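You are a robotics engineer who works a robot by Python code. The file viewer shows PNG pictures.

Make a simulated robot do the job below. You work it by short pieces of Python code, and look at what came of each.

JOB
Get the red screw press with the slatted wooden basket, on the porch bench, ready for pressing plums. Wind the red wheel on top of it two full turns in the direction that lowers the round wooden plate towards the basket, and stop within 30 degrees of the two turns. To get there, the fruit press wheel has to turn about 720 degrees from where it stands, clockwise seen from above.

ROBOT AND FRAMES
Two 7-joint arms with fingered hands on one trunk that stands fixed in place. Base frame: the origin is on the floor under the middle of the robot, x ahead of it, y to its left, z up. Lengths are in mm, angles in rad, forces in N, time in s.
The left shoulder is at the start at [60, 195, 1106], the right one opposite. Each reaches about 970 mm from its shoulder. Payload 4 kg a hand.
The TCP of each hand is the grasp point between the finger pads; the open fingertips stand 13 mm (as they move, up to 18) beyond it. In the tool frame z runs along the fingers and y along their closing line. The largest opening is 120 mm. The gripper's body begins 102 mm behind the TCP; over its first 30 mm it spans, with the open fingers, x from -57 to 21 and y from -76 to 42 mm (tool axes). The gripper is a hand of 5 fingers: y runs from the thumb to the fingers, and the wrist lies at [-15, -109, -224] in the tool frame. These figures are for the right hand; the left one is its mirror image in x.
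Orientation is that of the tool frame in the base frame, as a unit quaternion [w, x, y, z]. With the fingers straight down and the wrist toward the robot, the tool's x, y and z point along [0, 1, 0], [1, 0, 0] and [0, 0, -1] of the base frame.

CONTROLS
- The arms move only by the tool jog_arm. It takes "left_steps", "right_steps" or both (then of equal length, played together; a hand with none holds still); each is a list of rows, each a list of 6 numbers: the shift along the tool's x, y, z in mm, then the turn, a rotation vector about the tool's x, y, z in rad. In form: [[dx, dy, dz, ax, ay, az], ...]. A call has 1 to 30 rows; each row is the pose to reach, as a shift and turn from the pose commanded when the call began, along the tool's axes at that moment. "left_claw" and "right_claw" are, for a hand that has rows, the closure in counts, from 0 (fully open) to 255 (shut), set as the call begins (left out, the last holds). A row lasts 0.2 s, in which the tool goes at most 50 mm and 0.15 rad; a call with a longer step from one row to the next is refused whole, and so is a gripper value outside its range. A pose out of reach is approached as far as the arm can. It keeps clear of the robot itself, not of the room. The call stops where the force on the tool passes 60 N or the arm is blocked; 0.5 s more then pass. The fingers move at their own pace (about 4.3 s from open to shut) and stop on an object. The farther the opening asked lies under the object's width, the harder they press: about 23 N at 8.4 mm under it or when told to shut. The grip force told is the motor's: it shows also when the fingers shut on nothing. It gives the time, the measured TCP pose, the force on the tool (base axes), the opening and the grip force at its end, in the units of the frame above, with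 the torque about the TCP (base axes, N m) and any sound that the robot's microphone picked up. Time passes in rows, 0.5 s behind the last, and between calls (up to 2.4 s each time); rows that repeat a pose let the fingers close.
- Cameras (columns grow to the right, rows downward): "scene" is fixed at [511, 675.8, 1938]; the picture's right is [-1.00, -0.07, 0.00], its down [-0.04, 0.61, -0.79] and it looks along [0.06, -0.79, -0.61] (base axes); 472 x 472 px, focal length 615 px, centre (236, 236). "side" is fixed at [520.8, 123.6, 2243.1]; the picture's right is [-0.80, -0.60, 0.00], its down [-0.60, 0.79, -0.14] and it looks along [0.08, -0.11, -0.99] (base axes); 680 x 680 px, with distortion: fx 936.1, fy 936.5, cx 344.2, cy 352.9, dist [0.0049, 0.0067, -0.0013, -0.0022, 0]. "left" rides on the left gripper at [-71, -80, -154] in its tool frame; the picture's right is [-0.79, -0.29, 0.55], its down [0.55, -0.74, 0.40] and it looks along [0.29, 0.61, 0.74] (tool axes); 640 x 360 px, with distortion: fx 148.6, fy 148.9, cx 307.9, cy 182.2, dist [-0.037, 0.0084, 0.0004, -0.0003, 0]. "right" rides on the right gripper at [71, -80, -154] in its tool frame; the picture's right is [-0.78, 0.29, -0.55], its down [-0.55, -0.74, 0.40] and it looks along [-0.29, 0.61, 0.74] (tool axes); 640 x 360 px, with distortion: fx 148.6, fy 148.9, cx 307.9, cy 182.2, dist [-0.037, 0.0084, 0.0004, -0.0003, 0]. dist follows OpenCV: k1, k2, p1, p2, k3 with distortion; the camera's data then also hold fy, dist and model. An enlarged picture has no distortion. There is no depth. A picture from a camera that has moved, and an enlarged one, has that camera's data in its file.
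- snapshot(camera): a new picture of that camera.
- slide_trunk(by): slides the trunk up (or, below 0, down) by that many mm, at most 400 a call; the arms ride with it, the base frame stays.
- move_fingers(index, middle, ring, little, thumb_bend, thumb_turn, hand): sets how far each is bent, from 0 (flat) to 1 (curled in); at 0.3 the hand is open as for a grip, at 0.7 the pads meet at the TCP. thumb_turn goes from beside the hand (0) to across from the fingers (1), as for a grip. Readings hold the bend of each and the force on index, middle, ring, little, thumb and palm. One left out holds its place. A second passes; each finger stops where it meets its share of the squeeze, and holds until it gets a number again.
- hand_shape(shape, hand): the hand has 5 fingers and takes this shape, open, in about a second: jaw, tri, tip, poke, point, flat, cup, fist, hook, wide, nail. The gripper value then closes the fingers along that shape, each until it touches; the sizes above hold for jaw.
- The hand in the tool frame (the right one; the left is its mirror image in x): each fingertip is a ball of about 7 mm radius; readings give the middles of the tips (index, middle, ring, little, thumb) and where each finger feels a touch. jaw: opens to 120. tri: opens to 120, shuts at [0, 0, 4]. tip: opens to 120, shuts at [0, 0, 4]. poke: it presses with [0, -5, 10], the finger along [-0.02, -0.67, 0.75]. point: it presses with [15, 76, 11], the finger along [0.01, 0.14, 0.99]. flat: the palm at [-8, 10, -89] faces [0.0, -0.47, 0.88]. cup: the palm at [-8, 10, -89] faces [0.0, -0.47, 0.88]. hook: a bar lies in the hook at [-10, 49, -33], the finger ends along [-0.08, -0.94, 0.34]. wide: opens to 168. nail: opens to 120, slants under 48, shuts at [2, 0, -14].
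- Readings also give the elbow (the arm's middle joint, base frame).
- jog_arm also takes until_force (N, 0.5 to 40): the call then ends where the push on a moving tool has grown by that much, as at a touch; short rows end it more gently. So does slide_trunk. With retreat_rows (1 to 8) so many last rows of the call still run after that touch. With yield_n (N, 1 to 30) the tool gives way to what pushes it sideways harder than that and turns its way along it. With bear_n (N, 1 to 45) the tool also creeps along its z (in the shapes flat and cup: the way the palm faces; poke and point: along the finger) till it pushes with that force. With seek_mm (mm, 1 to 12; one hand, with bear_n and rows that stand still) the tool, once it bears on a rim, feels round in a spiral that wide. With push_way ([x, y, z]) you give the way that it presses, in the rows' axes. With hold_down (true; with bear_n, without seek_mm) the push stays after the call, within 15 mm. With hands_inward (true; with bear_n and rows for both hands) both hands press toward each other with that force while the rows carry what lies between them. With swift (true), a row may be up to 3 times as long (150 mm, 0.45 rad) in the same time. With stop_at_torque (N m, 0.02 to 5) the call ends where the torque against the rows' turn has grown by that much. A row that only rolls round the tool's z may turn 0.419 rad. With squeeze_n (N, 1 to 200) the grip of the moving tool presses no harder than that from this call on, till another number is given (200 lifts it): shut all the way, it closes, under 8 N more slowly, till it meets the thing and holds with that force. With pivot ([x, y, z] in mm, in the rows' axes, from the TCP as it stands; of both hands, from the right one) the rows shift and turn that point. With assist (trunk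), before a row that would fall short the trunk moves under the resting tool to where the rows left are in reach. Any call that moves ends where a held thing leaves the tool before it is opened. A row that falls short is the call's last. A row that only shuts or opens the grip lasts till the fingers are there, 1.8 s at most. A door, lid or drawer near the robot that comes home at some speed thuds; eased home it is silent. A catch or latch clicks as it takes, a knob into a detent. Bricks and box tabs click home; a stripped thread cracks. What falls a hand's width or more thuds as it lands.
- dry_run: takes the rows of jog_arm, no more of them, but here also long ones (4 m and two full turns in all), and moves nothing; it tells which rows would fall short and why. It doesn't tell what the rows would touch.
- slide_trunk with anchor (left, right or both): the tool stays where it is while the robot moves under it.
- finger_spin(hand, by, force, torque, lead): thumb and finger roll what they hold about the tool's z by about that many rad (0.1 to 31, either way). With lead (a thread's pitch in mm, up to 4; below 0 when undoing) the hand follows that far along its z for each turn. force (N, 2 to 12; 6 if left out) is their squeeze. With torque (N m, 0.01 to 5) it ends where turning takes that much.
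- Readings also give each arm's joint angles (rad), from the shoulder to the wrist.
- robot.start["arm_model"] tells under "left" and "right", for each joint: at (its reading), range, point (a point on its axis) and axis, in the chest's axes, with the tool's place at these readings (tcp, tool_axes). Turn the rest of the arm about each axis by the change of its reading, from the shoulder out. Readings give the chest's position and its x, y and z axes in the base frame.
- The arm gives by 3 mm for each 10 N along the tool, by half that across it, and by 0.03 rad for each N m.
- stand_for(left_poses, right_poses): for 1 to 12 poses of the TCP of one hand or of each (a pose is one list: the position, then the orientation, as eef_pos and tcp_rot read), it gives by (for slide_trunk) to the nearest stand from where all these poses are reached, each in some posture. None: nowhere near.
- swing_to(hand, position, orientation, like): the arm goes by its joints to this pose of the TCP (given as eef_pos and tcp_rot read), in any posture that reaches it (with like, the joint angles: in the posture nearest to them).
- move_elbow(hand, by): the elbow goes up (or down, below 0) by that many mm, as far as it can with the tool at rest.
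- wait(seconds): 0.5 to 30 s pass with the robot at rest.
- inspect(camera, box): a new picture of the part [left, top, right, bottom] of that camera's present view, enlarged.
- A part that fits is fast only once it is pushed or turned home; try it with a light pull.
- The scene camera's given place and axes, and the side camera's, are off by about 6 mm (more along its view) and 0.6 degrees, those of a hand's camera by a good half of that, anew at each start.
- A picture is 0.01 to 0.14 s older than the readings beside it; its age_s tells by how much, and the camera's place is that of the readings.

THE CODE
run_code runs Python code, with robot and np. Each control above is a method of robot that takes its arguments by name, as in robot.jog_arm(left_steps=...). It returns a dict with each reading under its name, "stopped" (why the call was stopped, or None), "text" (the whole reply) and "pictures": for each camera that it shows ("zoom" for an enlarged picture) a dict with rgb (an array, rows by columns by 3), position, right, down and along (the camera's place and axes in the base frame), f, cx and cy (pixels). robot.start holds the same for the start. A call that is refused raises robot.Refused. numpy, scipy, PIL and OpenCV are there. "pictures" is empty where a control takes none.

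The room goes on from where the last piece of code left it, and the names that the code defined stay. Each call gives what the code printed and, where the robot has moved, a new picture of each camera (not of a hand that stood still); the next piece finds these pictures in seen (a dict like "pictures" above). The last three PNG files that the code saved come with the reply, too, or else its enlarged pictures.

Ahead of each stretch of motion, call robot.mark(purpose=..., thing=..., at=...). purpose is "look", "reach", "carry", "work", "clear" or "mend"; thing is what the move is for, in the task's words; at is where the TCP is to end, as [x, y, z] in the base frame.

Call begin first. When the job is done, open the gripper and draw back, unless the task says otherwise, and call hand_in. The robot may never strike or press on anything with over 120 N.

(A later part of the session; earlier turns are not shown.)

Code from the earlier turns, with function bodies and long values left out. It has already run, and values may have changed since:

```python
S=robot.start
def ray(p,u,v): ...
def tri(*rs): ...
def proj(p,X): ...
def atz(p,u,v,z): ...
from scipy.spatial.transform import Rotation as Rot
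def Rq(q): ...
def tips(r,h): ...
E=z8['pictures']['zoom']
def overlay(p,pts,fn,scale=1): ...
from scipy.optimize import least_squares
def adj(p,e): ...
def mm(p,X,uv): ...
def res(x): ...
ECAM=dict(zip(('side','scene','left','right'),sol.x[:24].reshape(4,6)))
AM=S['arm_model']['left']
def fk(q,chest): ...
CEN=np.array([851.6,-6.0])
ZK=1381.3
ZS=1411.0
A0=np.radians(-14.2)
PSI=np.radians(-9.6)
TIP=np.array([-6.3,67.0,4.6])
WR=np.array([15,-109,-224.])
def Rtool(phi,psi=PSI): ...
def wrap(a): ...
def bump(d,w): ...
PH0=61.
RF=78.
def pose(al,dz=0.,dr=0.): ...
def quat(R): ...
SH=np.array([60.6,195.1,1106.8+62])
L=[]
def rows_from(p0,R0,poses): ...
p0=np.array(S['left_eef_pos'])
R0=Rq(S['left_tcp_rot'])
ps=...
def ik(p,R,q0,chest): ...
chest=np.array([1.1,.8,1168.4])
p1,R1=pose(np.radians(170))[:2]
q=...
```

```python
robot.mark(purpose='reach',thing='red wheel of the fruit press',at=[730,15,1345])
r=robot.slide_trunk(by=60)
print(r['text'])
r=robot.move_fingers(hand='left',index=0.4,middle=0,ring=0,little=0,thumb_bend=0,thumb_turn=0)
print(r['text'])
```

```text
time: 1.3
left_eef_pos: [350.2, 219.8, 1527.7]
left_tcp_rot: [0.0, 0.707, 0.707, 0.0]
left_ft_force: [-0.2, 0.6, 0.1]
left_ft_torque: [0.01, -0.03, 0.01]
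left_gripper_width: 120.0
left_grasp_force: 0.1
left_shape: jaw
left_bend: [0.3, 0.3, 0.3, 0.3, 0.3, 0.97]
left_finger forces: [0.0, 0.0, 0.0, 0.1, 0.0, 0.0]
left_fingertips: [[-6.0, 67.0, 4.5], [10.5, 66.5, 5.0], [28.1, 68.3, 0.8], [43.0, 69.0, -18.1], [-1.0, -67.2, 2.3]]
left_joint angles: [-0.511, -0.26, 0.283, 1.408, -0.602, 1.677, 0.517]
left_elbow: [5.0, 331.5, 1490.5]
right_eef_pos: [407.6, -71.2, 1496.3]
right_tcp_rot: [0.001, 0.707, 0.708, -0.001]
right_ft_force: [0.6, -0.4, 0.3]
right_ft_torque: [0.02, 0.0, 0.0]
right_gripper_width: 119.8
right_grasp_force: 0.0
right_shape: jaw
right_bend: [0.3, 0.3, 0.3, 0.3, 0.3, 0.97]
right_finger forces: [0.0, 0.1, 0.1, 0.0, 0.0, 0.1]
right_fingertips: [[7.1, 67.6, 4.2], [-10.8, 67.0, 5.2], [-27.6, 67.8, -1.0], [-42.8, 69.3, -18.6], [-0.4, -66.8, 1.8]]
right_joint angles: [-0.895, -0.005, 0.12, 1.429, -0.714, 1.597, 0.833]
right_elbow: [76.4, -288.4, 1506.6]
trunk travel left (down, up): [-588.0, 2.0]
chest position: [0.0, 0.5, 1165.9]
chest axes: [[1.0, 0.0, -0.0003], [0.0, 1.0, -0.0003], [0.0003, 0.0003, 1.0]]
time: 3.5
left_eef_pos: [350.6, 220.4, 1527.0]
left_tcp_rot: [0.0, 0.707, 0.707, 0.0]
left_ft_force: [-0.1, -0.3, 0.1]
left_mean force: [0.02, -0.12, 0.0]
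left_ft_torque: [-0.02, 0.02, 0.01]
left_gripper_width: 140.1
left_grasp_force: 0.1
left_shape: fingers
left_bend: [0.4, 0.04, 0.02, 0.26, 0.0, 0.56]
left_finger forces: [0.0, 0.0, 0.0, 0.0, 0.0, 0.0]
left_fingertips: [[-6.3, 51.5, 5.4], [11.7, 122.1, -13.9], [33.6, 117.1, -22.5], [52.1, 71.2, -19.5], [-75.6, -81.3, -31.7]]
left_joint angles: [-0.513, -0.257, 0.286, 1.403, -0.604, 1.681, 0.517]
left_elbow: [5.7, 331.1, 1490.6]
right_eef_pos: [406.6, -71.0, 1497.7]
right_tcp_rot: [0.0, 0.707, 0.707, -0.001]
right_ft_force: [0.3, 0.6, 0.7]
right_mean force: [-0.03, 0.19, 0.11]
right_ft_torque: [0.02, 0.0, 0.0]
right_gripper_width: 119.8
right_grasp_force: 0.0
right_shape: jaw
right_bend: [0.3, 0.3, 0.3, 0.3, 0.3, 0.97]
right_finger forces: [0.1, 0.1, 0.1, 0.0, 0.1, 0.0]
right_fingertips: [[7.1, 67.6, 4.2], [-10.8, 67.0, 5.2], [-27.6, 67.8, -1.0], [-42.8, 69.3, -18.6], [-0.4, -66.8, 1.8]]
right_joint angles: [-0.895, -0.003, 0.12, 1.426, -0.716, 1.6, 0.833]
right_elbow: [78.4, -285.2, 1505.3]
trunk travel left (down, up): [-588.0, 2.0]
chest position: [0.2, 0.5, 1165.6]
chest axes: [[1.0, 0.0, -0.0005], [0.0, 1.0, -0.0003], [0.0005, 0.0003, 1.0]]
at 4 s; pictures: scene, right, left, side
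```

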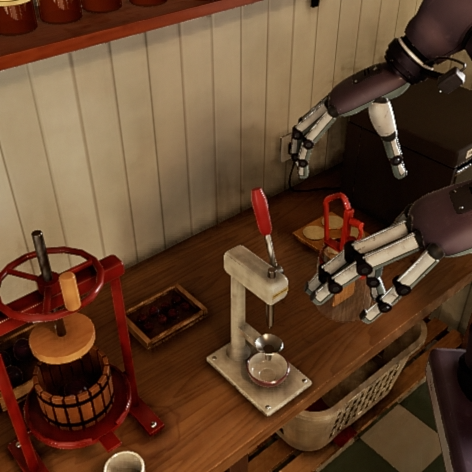

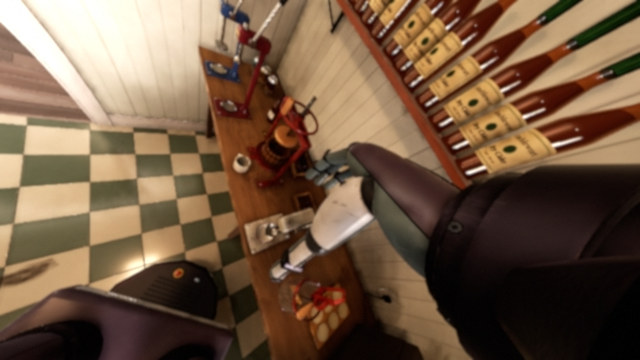

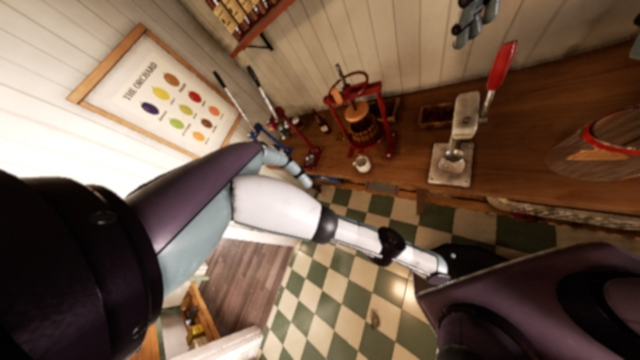

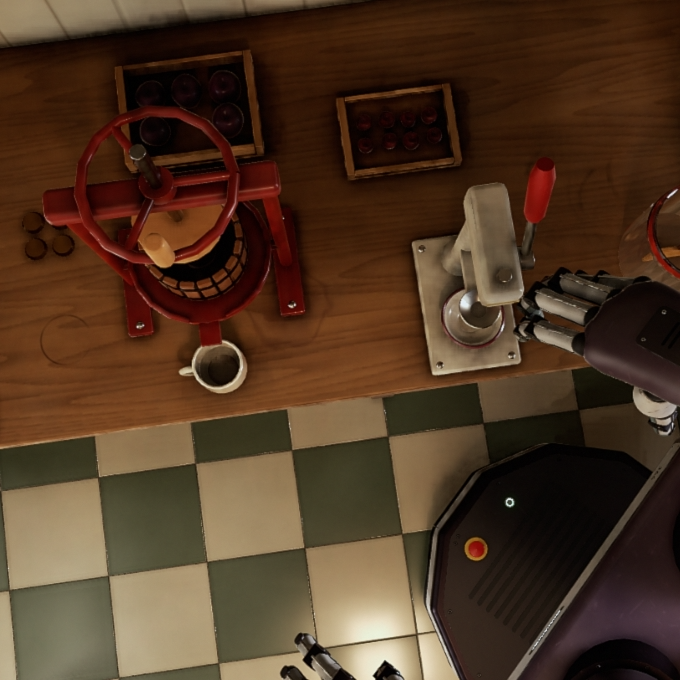

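```python
r2=robot.snapshot(camera='left');print(r2['text']);print(r2.keys())
print(robot.dry_run(left_steps=[[0,0,0,0,0,0]])['text'])
print(tips(r,'left'))
z=robot.inspect(camera='scene',box=[290,170,472,352])
```

```text
taken
dict_keys(['stopped', 'text', 'taken', 'pictures'])
every row is in reach
left fingertips at the last pose, as now bent (base frame): [[402.0, 213.0, 1523.0], [472.0, 230.0, 1542.0], [467.0, 252.0, 1551.0], [421.0, 271.0, 1547.0], [269.0, 143.0, 1561.0]]
[[ 402.1  214.1 1521.6]
 [ 472.7  232.1 1540.9]
 [ 467.7  254.  1549.5]
 [ 421.8  272.5 1546.5]
 [ 269.3  144.8 1558.7]]
at 4 s; pictures: scene, side, 039_zoom.png
```

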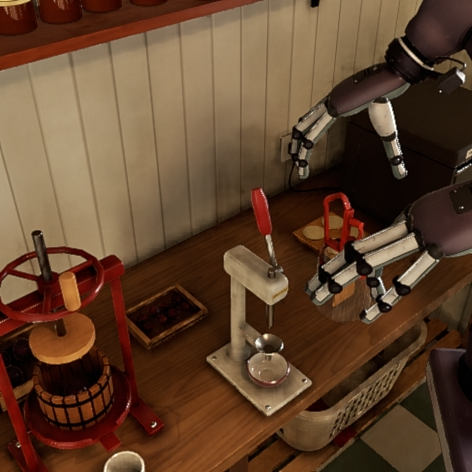

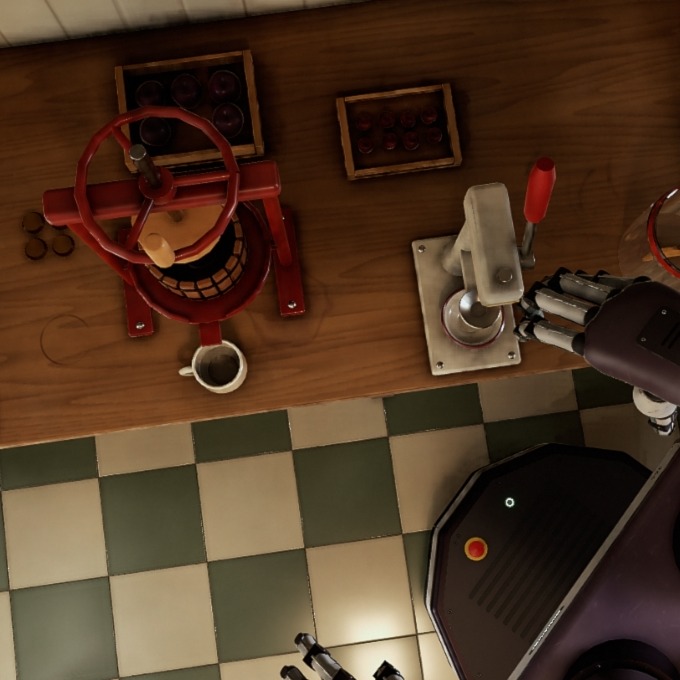

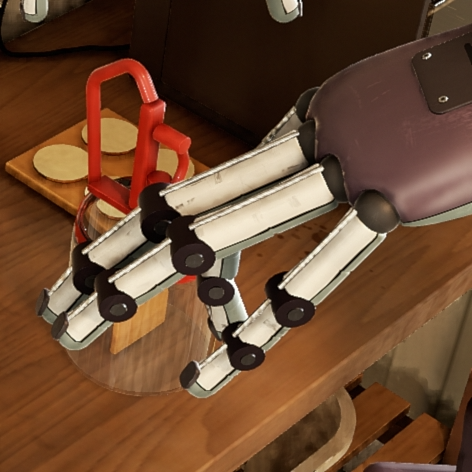

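```python
def show(r,keys=('time','stopped','left_eef_pos','left_tcp_rot','left_ft_force','left_ft_torque','left_bend','left_finger forces','left_fingertips','left_joint angles','chest position')):
    for k in keys: print(k,r.get(k))
    for k in r:
        if k not in S and not k.startswith('right') and k not in keys: print(k,r[k])
r=robot.hand_shape(shape='flat',hand='left');show(r)
r=robot.move_fingers(hand='left',index=0.4);show(r)
print('below palm',(np.array(r['left_fingertips'])-[8,10,-89])@[0,-.47,.88])
```

```text
time 4.4
stopped None
left_eef_pos [350.7, 220.4, 1527.0]
left_tcp_rot [0.0, 0.707, 0.707, 0.0]
left_ft_force [0.3, -0.1, 0.0]
left_ft_torque [-0.01, 0.01, -0.03]
left_bend [0.01, 0.0, 0.0, 0.05, 0.33, 0.1]
left_finger forces [0.0, 0.1, 0.0, 0.1, 0.0, 0.0]
left_fingertips [[-12.9, 115.9, -25.6], [10.8, 127.8, -19.4], [33.7, 118.3, -25.1], [55.7, 89.0, -33.8], [-54.7, 71.8, -52.6]]
left_joint angles [-0.511, -0.257, 0.286, 1.403, -0.604, 1.681, 0.518]
chest position [0.2, 0.5, 1165.6]
time 5.9
stopped None
left_eef_pos [350.6, 220.4, 1527.0]
left_tcp_rot [0.0, 0.707, 0.707, 0.0]
left_ft_force [-0.5, 0.2, 0.2]
left_ft_torque [0.04, 0.02, -0.02]
left_bend [0.32, 0.0, 0.0, 0.01, 0.34, 0.06]
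left_finger forces [0.0, 0.1, 0.1, 0.0, 0.0, 0.1]
left_fingertips [[-6.5, 64.1, 5.0], [10.8, 127.8, -19.4], [33.7, 118.3, -25.1], [56.4, 92.1, -36.7], [-46.1, 75.7, -51.4]]
left_joint angles [-0.513, -0.257, 0.284, 1.403, -0.604, 1.681, 0.517]
chest position [0.2, 0.5, 1165.6]
left_mean force [0.03, -0.09, 0.22]
below palm [57.29  5.88  5.33  7.44  2.21]
at 6 s; pictures: scene, left, side
```

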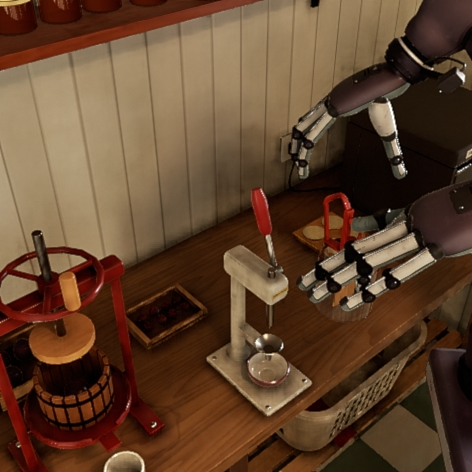

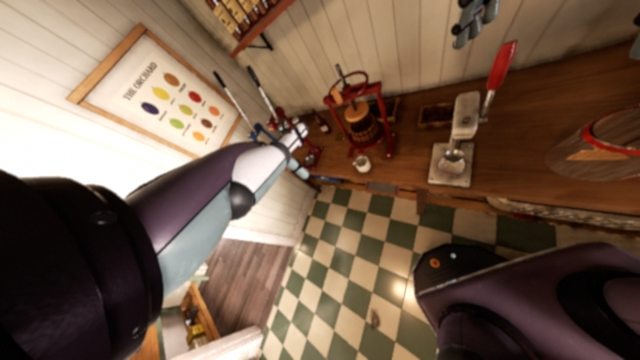

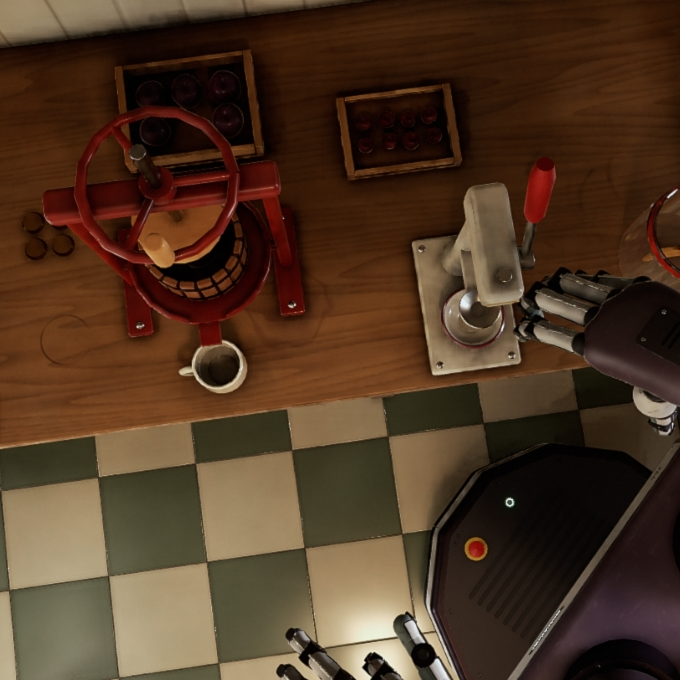

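```python
print(robot.dry_run(left_steps=[[0,0,0,0,0,0]])['text'])
z=robot.inspect(camera='left',box=[150,100,350,260]);Z=z['pictures']['zoom']
pc=np.array(r['left_eef_pos']);Rc=Rq(r['left_tcp_rot'])
TIP=np.array([-6.3,51.5,5.4]);PH0=58.
pts=[]
for a in range(120,-130,-12):
    p,R,tip,phi=pose(np.radians(a));s=R.T@(np.r_[CEN,ZS]-p)
    pts.append((pc+Rc@s,1));print(a,s.round(),round((s-[8,10,-89])@[0,-.47,.88],1),round(np.linalg.norm(p+R@WR-SH)))
overlay(Z,pts+[(x,7) for x in tips(r,'left')],'a.png',2)
```

```text
every row is in reach
left fingertips at the last pose, as now bent (base frame): [[414.0, 213.0, 1523.0], [478.0, 230.0, 1548.0], [469.0, 252.0, 1553.0], [442.0, 275.0, 1565.0], [425.0, 173.0, 1580.0]]
120 [-66. 121. -11.] 16.5 589
108 [-75. 109. -18.] 15.6 601
96 [-81.  96. -26.] 14.5 614
84 [-84.  83. -35.] 13.4 629
72 [-83.  69. -43.] 12.6 643
60 [-79.  55. -51.] 12.0 657
48 [-72.  42. -58.] 11.8 670
36 [-62.  31. -64.] 11.9 682
24 [-49.  21. -69.] 12.1 691
12 [-35.  15. -72.] 12.4 699
0 [-19.  11. -74.] 12.6 703
-12 [ -3.   9. -75.] 13.0 706
-24 [ 13.  10. -73.] 14.1 708
-36 [ 28.  14. -69.] 15.7 710
-48 [ 42.  19. -65.] 17.3 711
-60 [ 54.  27. -59.] 18.3 712
-72 [ 63.  37. -54.] 18.2 710
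-84 [ 69.  50. -48.] 17.0 707
-96 [ 72.  64. -44.] 14.7 700
-108 [ 71.  78. -39.] 11.8 691
-120 [ 67.  93. -34.] 9.0 678
at 6 s; pictures: scene, side, a.png
```

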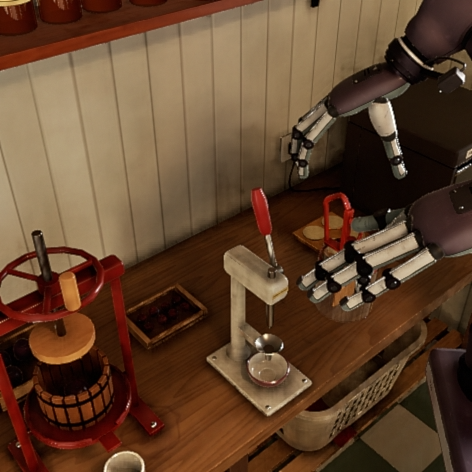

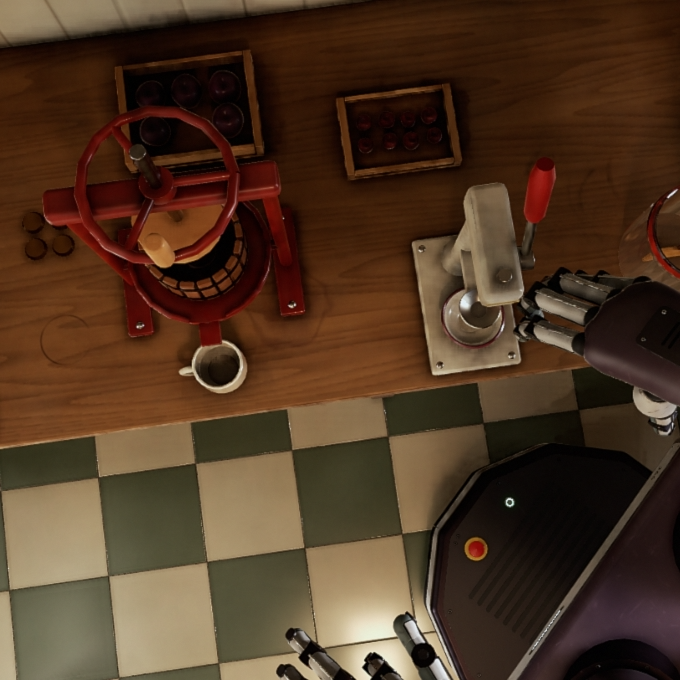

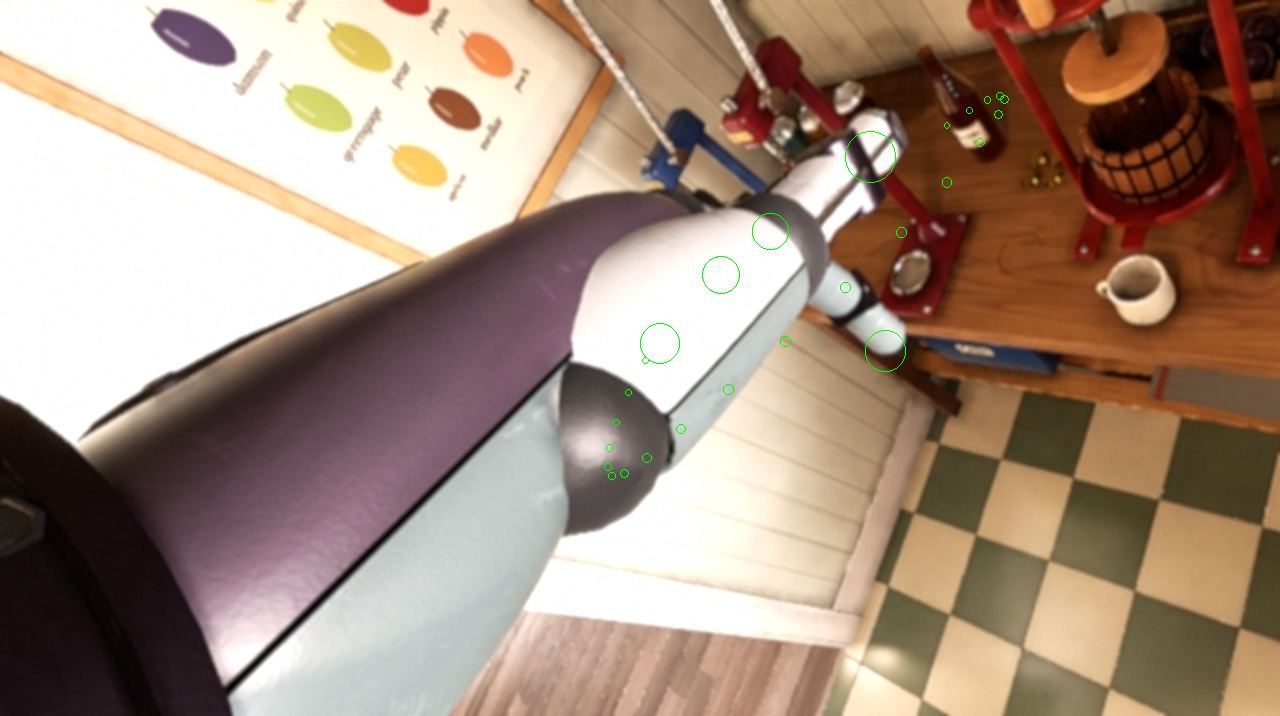

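```python
def toolray(p,uv,pc,Rc,mirror=False):
    o,d=ray(p,*uv);o=Rc.T@(o-pc);d=Rc.T@d
    m=np.array([-1,1,1]) if mirror else 1
    return o*m,d*m
NP=np.array([0,-.47,.88]);NP/=np.linalg.norm(NP);PP=np.array([8,10,-89.])
Za=adj(Z,ECAM['left'])
ra=toolray(Za,(583/2,448/2),pc,Rc)
rb=toolray(adj(E,ECAM['scene']),(230,180),np.array(S['right_eef_pos']),Rq(S['right_tcp_rot']),True)
X,e=tri(ra,rb);print(X,e,(X-PP)@NP)
X=ra[0]+ra[1]*((X-ra[0])@ra[1])
for uv in [(640,510),(570,535),(672,440),(575,362)]:
    o,d=toolray(Za,np.array(uv)/2,pc,Rc);print('radius',np.linalg.norm(np.cross(X-o,d)))
print(X,(X-PP)@NP)
# thumb's second joint: on the ray, ~ on line base->tip
o,d=toolray(Za,(775/2,255/2),pc,Rc)
for t in (110,120,130,140,150):
    Y=o+d*t;o2,d2=toolray(Za,(820/2,290/2),pc,Rc);print(t,Y,np.linalg.norm(Y-X),(Y-PP)@NP,np.linalg.norm(np.cross(Y-o2,d2)))
for uv in [(440,715),(500,640),(555,555),(640,510),(690,455),(750,380),(800,315),(875,205)]:
    o,d=toolray(Za,np.array(uv)/2,pc,Rc);print(uv,[( (o+d*t).round(0).tolist(),round((o+d*t-PP)@NP,1)) for t in (80,110,140,170)])
z=robot.inspect(camera='scene',box=[290,150,472,332])
z=robot.inspect(camera='side',box=[240,590,460,680])
```

```text
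[  -5.9   -22.55 -107.45] [1.9, 1.9] -0.9425651564541756
radius 11.31922601254404
radius 11.383111394104075
radius 11.343132580049101
radius 11.655302908553947
[  -5.    -22.32 -109.06] -2.4683633467095194
110 [-32.92   4.9  -94.29] 41.6943671860497 -2.2651200617582496 9.286645730064329
120 [-29.57  12.61 -88.87] 47.23499676070188 -1.1099652237274353 10.130886250979263
130 [-26.22  20.31 -83.44] 54.07281741246609 0.04518961430336717 10.975126771894208
140 [-22.88  28.02 -78.02] 61.778590521800304 1.2003444523341884 11.819367292809133
150 [-19.53  35.72 -72.59] 70.06653203062538 2.3554992903649907 12.663607813724076
(440, 715) [([-1.0, -55.0, -121.0], np.float64(2.6)), ([24.0, -45.0, -108.0], np.float64(9.2)), ([50.0, -36.0, -96.0], np.float64(15.8)), ([75.0, -27.0, -83.0], np.float64(22.4))]
(500, 640) [([-5.0, -49.0, -118.0], np.float64(2.4)), ([19.0, -38.0, -104.0], np.float64(8.9)), ([43.0, -26.0, -91.0], np.float64(15.4)), ([67.0, -15.0, -77.0], np.float64(22.0))]
(555, 555) [([-10.0, -42.0, -116.0], np.float64(0.9)), ([12.0, -28.0, -102.0], np.float64(6.9)), ([34.0, -14.0, -87.0], np.float64(12.8)), ([56.0, 0.0, -73.0], np.float64(18.8))]
(640, 510) [([-17.0, -39.0, -110.0], np.float64(4.3)), ([3.0, -23.0, -94.0], np.float64(11.6)), ([23.0, -8.0, -77.0], np.float64(18.8)), ([43.0, 7.0, -61.0], np.float64(26.0))]
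(690, 455) [([-23.0, -34.0, -108.0], np.float64(4.2)), ([-5.0, -17.0, -91.0], np.float64(11.4)), ([12.0, 0.0, -73.0], np.float64(18.6)), ([30.0, 17.0, -56.0], np.float64(25.8))]
(750, 380) [([-32.0, -28.0, -106.0], np.float64(3.0)), ([-18.0, -9.0, -88.0], np.float64(9.7)), ([-4.0, 11.0, -70.0], np.float64(16.5)), ([10.0, 30.0, -52.0], np.float64(23.2))]
(800, 315) [([-41.0, -23.0, -105.0], np.float64(1.4)), ([-30.0, -2.0, -87.0], np.float64(7.6)), ([-19.0, 19.0, -69.0], np.float64(13.8)), ([-8.0, 40.0, -50.0], np.float64(19.9))]
(875, 205) [([-56.0, -17.0, -106.0], np.float64(-2.5)), ([-50.0, 6.0, -88.0], np.float64(2.2)), ([-45.0, 30.0, -71.0], np.float64(6.9)), ([-40.0, 53.0, -53.0], np.float64(11.6))]
at 6 s; pictures: 047_zoom.png, 048_zoom.png
```

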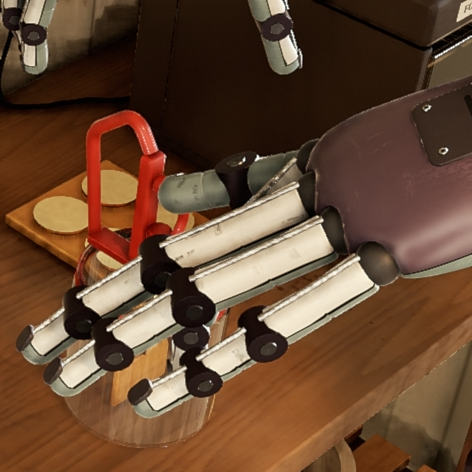

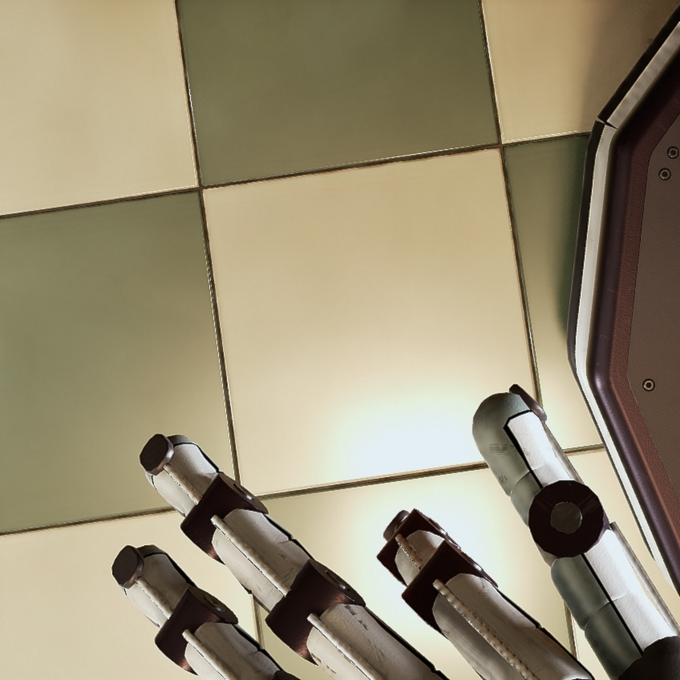

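```python
from scipy.optimize import minimize
SH=np.array([59.7,194.8,1166.0])
UP=np.array([0,.88,.47]);UP/=np.linalg.norm(UP)
def seg(a,b,r0,r1,n=8): return [(np.array(a)+(np.array(b)-np.array(a))*t,r0+(r1-r0)*t) for t in np.linspace(0,1,n)]
sph=seg([-5,-22,-108],[-30,12,-88],12,11)+seg([-30,12,-88],[-46,48,-66],11,10)+seg([-46,48,-66],[-46,78,-50],10,8.5)
for x in np.linspace(-16,50,9):
    for u in np.linspace(-65,35,12): sph.append((PP+[x-8,0,0]+UP*u-NP*8,11))
for x0,u0,t in ((10,42,[10.8,127.8,-19.4]),(29,38,[33.7,118.3,-25.1]),(47,30,[56.4,92.1,-36.7])):
    sph+=seg(PP+[x0-8,0,0]+UP*u0-NP*5,t,9,8,12)
SP=np.array([s[0] for s in sph]);SR=np.array([s[1] for s in sph])
def Rt(phi,psi,rho):
    f=np.array([np.cos(psi),np.sin(psi),0]);return Rot.from_rotvec(-rho*f).as_matrix()@Rtool(phi,psi)
def clear(p,R,zs=None):
    W=p+SP@R.T;dr=np.linalg.norm(W[:,:2]-CEN,axis=1)-8;dz=W[:,2]-(ZS if zs is None else zs)
    d=np.where((dr>0)&(dz>0),np.hypot(dr,dz),np.maximum(dr,dz))-SR
    return d
def basis(al): return np.array([1,np.cos(al),np.sin(al),np.cos(2*al),np.sin(2*al)])
def pose2(al,c,tipv,dz=0.,dr=0.):
    phi,psi,rho=np.radians(c.reshape(3,5)@basis(al))
    z=ZK-20+6*bump(al-np.radians(0),np.radians(130))+dz
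    tip=np.r_[CEN+(RF+dr)*np.array([np.cos(al),np.sin(al)]),z]
    R=Rt(phi,psi,rho);return tip-R@tipv,R,tip
ALS=np.radians(np.arange(180,-180,-10))
def opt(tipv,ph):
    c0=np.zeros(15);c0[0]=ph;c0[5]=-10
    def f(c):
        out=[]
        for al in ALS:
            p,R,_=pose2(al,c,tipv)
            out+=[max(0,16-clear(p,R).min())**1.5/3,2*max(0,np.linalg.norm(p+R@WR-SH)-711)]
        return np.r_[out,(c-c0)*np.tile([.12,.15,.15,.35,.35],3)]
    s=least_squares(f,c0,diff_step=None);return s.x
CO={}
for b,tipv,ph in ((.32,[-6.5,64.1,5],66),(.4,[-6.3,51.5,5.4],63),(.47,[-6.3,41,5.4],60)):
    tipv=np.array(tipv);c=opt(tipv,ph);CO[b]=c;print(b,c.reshape(3,5))
    for al in ALS[::2]:
        p,R,_=pose2(al,c,tipv);print('  ',round(np.degrees(al)),(c.reshape(3,5)@basis(al)).round(),round(clear(p,R).min(),1),round(np.linalg.norm(p+R@WR-SH)))
```

```text
0.32 [[69.26  0.76  6.65 -5.89  1.55]
 [-2.67  2.58 10.41  0.3   6.02]
 [ 1.34  8.42 17.96  2.09  6.97]]
   180 [63. -5. -5.] 17.1 583
   160 [65. -5. -3.] 28.2 590
   140 [70. -4. -0.] 48.3 618
   120 [76. -0.  6.] 36.2 656
   100 [81.  5. 13.] 38.2 688
   80 [82. 10. 21.] 49.1 704
   60 [80. 13. 26.] 47.9 707
   40 [75. 12. 27.] 35.9 708
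   20 [69.  7. 21.] 17.7 710
   0 [64.  0. 12.] 10.6 711
   -20 [62. -7.  0.] 10.7 711
   -40 [ 63. -13. -10.] 16.6 710
   -60 [ 65. -16. -17.] 24.7 707
   -80 [ 68. -15. -19.] 30.7 700
   -100 [ 69. -12. -17.] 23.8 684
   -120 [ 67.  -8. -13.] 17.3 658
   -140 [65. -5. -9.] 15.3 625
   -160 [63. -5. -7.] 17.2 597
0.4 [[63.47  2.14  4.29 -4.5   2.1 ]
 [-5.18  3.37  5.53  0.21  2.  ]
 [-1.03  9.94  9.94  4.    6.32]]
   180 [57. -8. -7.] 15.8 570
   160 [58. -8. -8.] 22.3 573
   140 [62. -6. -8.] 38.5 594
   120 [67. -4. -5.] 30.2 629
   100 [71. -1.  1.] 25.0 666
   80 [73.  1.  9.] 35.9 693
   60 [72.  3. 16.] 40.2 706
   40 [69.  3. 20.] 35.9 710
   20 [65.  1. 19.] 20.5 711
   0 [61. -2. 13.] 10.7 711
   -20 [59. -5.  4.] 11.4 711
   -40 [60. -8. -5.] 16.4 710
   -60 [ 61. -10. -12.] 24.3 705
   -80 [ 63. -11. -15.] 30.5 695
   -100 [ 64. -11. -14.] 25.9 676
   -120 [ 63. -10. -11.] 16.1 647
   -140 [60. -9. -8.] 17.8 614
   -160 [58. -9. -7.] 17.9 585
0.47 [[58.95  1.42  4.87 -2.12  2.31]
 [-6.1   2.95 -2.06  0.66 -0.84]
 [ 2.8   7.03 17.22  2.93  5.65]]
   180 [55. -8. -1.] 15.7 572
   160 [56. -9.  1.] 27.6 572
   140 [58. -9.  3.] 48.1 587
   120 [62. -9.  8.] 41.0 615
   100 [65. -9. 14.] 43.0 648
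   80 [67. -9. 20.] 53.5 678
   60 [67. -7. 25.] 55.6 698
   40 [65. -6. 25.] 48.4 708
   20 [62. -4. 21.] 27.5 710
   0 [58. -2. 13.] 10.7 711
   -20 [56. -2.  2.] 12.1 711
   -40 [54. -2. -8.] 18.6 708
   -60 [ 55.  -2. -15.] 30.6 700
   -80 [ 56.  -4. -18.] 37.6 686
   -100 [ 57.  -5. -16.] 33.3 665
   -120 [ 57.  -7. -12.] 23.1 638
   -140 [57. -8. -8.] 22.1 610
   -160 [56. -8. -4.] 17.6 586
at 6 s; pictures: none, as the robot has not moved
```

```python
from scipy.interpolate import CubicSpline
TIP=np.array([-6.5,64.1,5.0])
KN=np.array([[-180,62,-6,-4],[-130,65,-9,-10],[-90,69,-12,-12],[-50,65,-11,-7],[-20,62,-6,1],[0,64,0,12],[20,68,4,19],[60,70,3,17],[120,65,-2,5],[180,62,-6,-4]],float)
SPL=CubicSpline(KN[:,0],KN[:,1:],bc_type='periodic')
def pose3(a,dz=0.,dr=0.):
    al=np.radians(a);phi,psi,rho=np.radians(SPL(np.degrees(wrap(al))))
    tip=np.r_[CEN+(RF+dr)*np.array([np.cos(al),np.sin(al)]),ZK-20+6*bump(al,np.radians(130))+dz]
    R=Rt(phi,psi,rho);return tip-R@TIP,R
print([(a,round(float(clear(*pose3(a)).min())),round(np.linalg.norm(pose3(a)[0]+pose3(a)[1]@WR-SH))) for a in range(180,-180,-10)])
CMD=[np.array(r['left_eef_pos']),Rq(r['left_tcp_rot'])]
p1,R1=pose3(168)
N=16;ps=[]
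for i in range(1,N+1):
    t=i/N;s=3*t*t-2*t**3
    p=CMD[0]+(p1-CMD[0])*s;p[2]+=25*np.sin(np.pi*s)
    ps.append((p,CMD[1]@Rot.from_rotvec(s*Rot.from_matrix(CMD[1].T@R1).as_rotvec()).as_matrix()))
d=robot.dry_run(left_steps=rows_from(*CMD,ps[3::4]+[pose3(a) for a in range(150,-200,-15)]))['text'];print(d)
def go(ps,**kw):
    global r
    r=robot.jog_arm(left_steps=rows_from(*CMD,ps),**kw)
    if r['stopped'] is None: CMD[0],CMD[1]=ps[-1]
    else: CMD[0],CMD[1]=np.array(r['left_eef_pos']),Rq(r['left_tcp_rot'])
    show(r);print('err',np.array(r['left_eef_pos'])-ps[-1][0],np.degrees(Rot.from_matrix(Rq(r['left_tcp_rot'])@ps[-1][1].T).as_rotvec()),'tip',tips(r,'left')[0])
if d.startswith('every'):
    robot.mark(purpose='reach',thing='red wheel of the fruit press',at=[float(v) for v in p1])
    go(ps)
    ZZ={}
    for c,box in (('side',[90,130,270,310]),('scene',[15,205,135,325]),('right',[255,80,325,140])):
        ZZ[c]=robot.inspect(camera=c,box=box)['pictures']['zoom']
        overlay(adj(ZZ[c],ECAM[c]),[(x,7) for x in tips(r,'left')]+[(np.r_[CEN,ZS],1),([795.6,49.5,ZK],1)],c+'.png',1.5)
```

```text
[(180, 17, 579), (170, 23, 576), (160, 31, 576), (150, 41, 580), (140, 51, 586), (130, 52, 594), (120, 45, 605), (110, 40, 617), (100, 37, 631), (90, 36, 645), (80, 37, 659), (70, 37, 672), (60, 35, 684), (50, 32, 693), (40, 29, 701), (30, 23, 707), (20, 17, 710), (10, 13, 711), (0, 10, 711), (-10, 10, 711), (-20, 10, 711), (-30, 12, 711), (-40, 15, 712), (-50, 15, 713), (-60, 17, 712), (-70, 19, 709), (-80, 21, 704), (-90, 20, 695), (-100, 17, 682), (-110, 13, 667), (-120, 14, 650), (-130, 21, 633), (-140, 16, 618), (-150, 16, 604), (-160, 18, 593), (-170, 16, 584)]
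every row is in reach
left fingertips at the last pose, as now bent (base frame): [[776.0, 14.0, 1363.0], [822.0, 25.0, 1415.0], [813.0, 48.0, 1416.0], [786.0, 73.0, 1415.0], [755.0, -26.0, 1417.0]]
time 10.2
stopped None
left_eef_pos [715.1, 24.5, 1337.6]
left_tcp_rot [0.163, 0.721, 0.65, 0.177]
left_ft_force [-0.7, 0.5, -0.4]
left_ft_torque [-0.05, 0.0, 0.01]
left_bend [0.4, 0.0, 0.0, 0.01, 0.34, 0.06]
left_finger forces [0.0, 0.0, 0.0, 0.1, 0.0, 0.0]
left_fingertips [[-6.2, 52.1, 5.1], [10.8, 127.8, -19.4], [33.7, 118.3, -25.1], [56.3, 93.2, -38.1], [-45.9, 75.8, -51.2]]
left_joint angles [-0.414, 0.349, 0.113, 1.689, -1.524, 0.571, 1.33]
chest position [1.8, -0.6, 1165.5]
left joints allow a turn about the tool's z of [0.349, -0.873]
err [-2.16  1.29  1.56] [ 0.08  0.14 -0.01] tip [ 762.72   12.99 1357.05]
at 10 s; pictures: scene, left, side, side.png, scene.png, right.png
```

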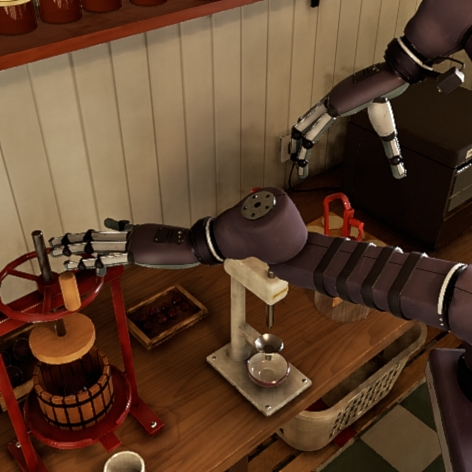

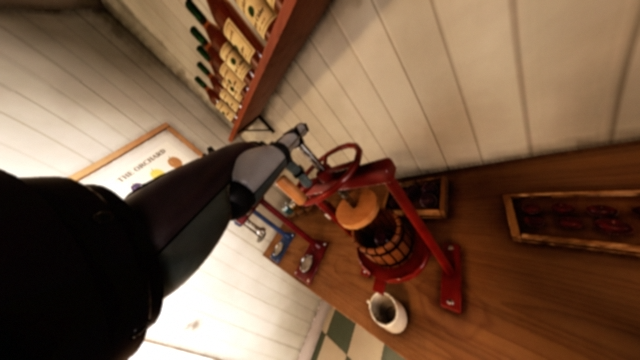

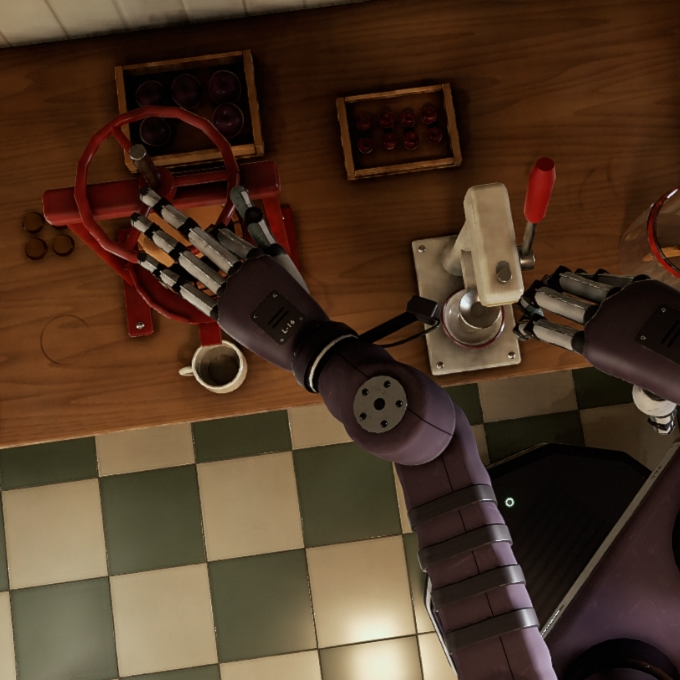

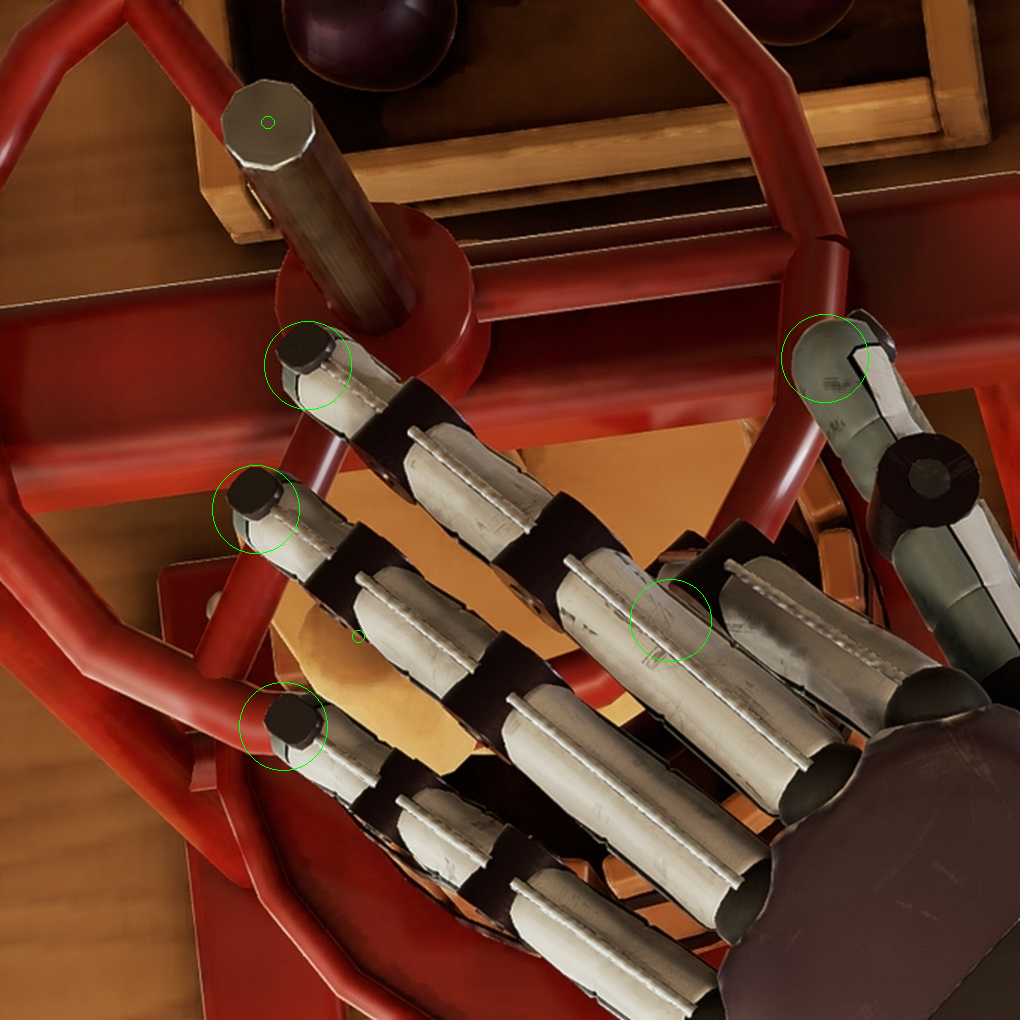

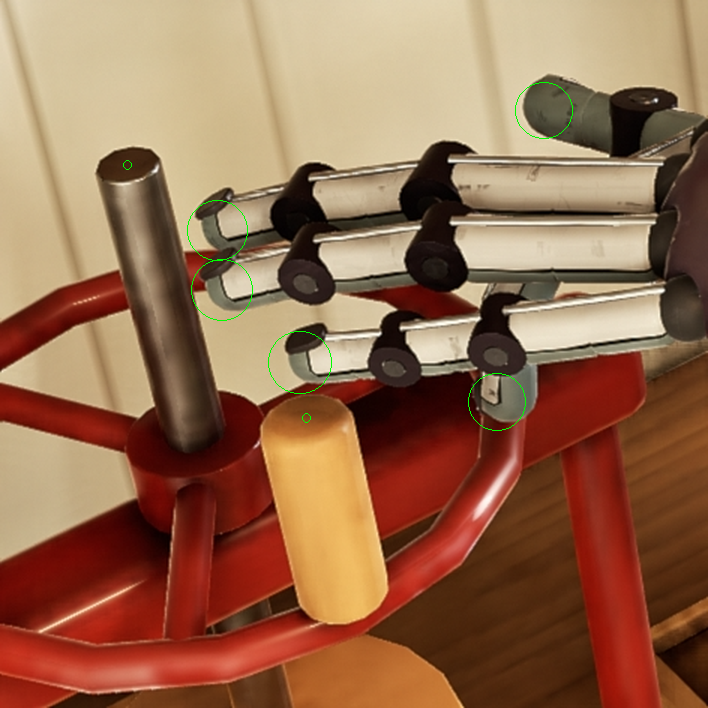

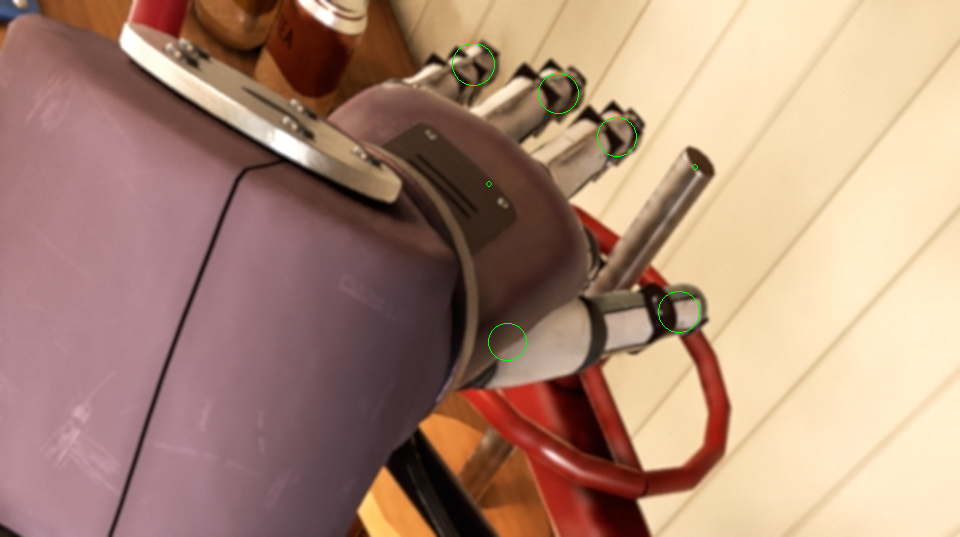

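```python
TIP=np.array([-6.2,52.0,5.2]);OFF=np.array([1.6,0.5,-1.0])
CEN=np.array([851.6,-6.0])+OFF[:2];ZK=1381.3+OFF[2];ZS=1411+OFF[2];RF=80.
KN=np.array([[-180,58,-7,-4],[-130,61,-9,-9],[-90,64,-11,-10],[-50,59.5,-9,-6],[-20,58,-5,3],[0,60,-1,12],[20,64,2,17],[60,67,2,15],[120,63,-2,5],[180,58,-7,-4]],float)
SPL=CubicSpline(KN[:,0],KN[:,1:],bc_type='periodic')
print([(a,round(float(clear(*pose3(a)).min())),round(np.linalg.norm(pose3(a)[0]+pose3(a)[1]@WR-SH))) for a in range(180,-180,-10)])
def blend(P,Q,s): return P[0]+(Q[0]-P[0])*s,P[1]@Rot.from_rotvec(s*Rot.from_matrix(P[1].T@Q[1]).as_rotvec()).as_matrix()
angs=[164,159,154,150,147,144,140,135,129,122,114,106,98,90,82,75,69,64,61,60]
ps=[blend(CMD,pose3(a),min(1,(i+1)/3)) for i,a in enumerate(angs)]
print(robot.dry_run(left_steps=rows_from(*CMD,[pose3(a) for a in range(150,-200,-12)]))['text'][:200])
robot.mark(purpose='work',thing='red wheel of the fruit press',at=[float(v) for v in ps[-1][0]])
go(ps)
def look(a,dz=0):
    k=np.r_[CEN+79*np.array([np.cos(np.radians(a)),np.sin(np.radians(a))]),ZK+dz]
    for c,box in (('side',[50,70,290,310]),('scene',[0,195,140,335]),('left',[200,100,400,260])):
        ZZ[c]=robot.inspect(camera=c,box=box)['pictures']['zoom']
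        o=OFF if c!='left' else 0
        overlay(adj(ZZ[c],ECAM[c]),[(x-o,7) for x in tips(r,'left')]+[(np.r_[CEN,ZS+dz]-o,1),(k-o,1)],c+'.png',1.5)
look(47)
```

```text
[(180, 16, 572), (170, 21, 571), (160, 29, 573), (150, 40, 578), (140, 51, 586), (130, 47, 596), (120, 41, 608), (110, 38, 621), (100, 37, 635), (90, 39, 649), (80, 40, 663), (70, 39, 675), (60, 37, 687), (50, 35, 696), (40, 31, 704), (30, 25, 709), (20, 18, 711), (10, 12, 711), (0, 9, 710), (-10, 10, 710), (-20, 10, 710), (-30, 11, 709), (-40, 14, 708), (-50, 17, 706), (-60, 19, 704), (-70, 22, 700), (-80, 24, 695), (-90, 24, 687), (-100, 21, 675), (-110, 17, 660), (-120, 16, 644), (-130, 19, 627), (-140, 19, 612), (-150, 17, 598), (-160, 19, 586), (-170, 16, 578)]
every row is in reach
left fingertips at the last pose, as now bent (base frame): [[777.0, 19.0, 1362.0], [830.0, 29.0, 1423.0], [822.0, 51.0, 1423.0], [795.0, 77.0, 1422.0], [763.0, -22.0, 1422.0]]
time 14.7
stopped None
left_eef_pos [842.5, 64.2, 1349.3]
left_tcp_rot [0.23, 0.656, 0.717, 0.053]
left_ft_force [-1.3, 0.9, -1.0]
left_ft_torque [0.01, -0.02, 0.02]
left_bend [0.39, 0.0, 0.0, 0.01, 0.34, 0.06]
left_finger forces [0.4, 0.0, 0.0, 0.0, 0.0, 0.0]
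left_fingertips [[-8.3, 53.4, 5.2], [10.8, 127.8, -19.4], [33.7, 118.3, -25.1], [56.3, 93.2, -38.1], [-45.9, 75.8, -51.2]]
left_joint angles [-0.234, 0.709, 0.288, 0.993, -1.04, 0.66, 0.93]
chest position [2.2, -0.4, 1165.5]
left_touch [[-14.0, 61.1, 4.5], None, None, None, None]
left joints allow a turn about the tool's z of [0.873, -0.524]
err [-0.76  0.19  2.25] [-0.08 -0.03  0.01] tip [ 893.78   62.16 1367.01]
at 15 s; pictures: scene, left, side, side.png, scene.png, left.png
```

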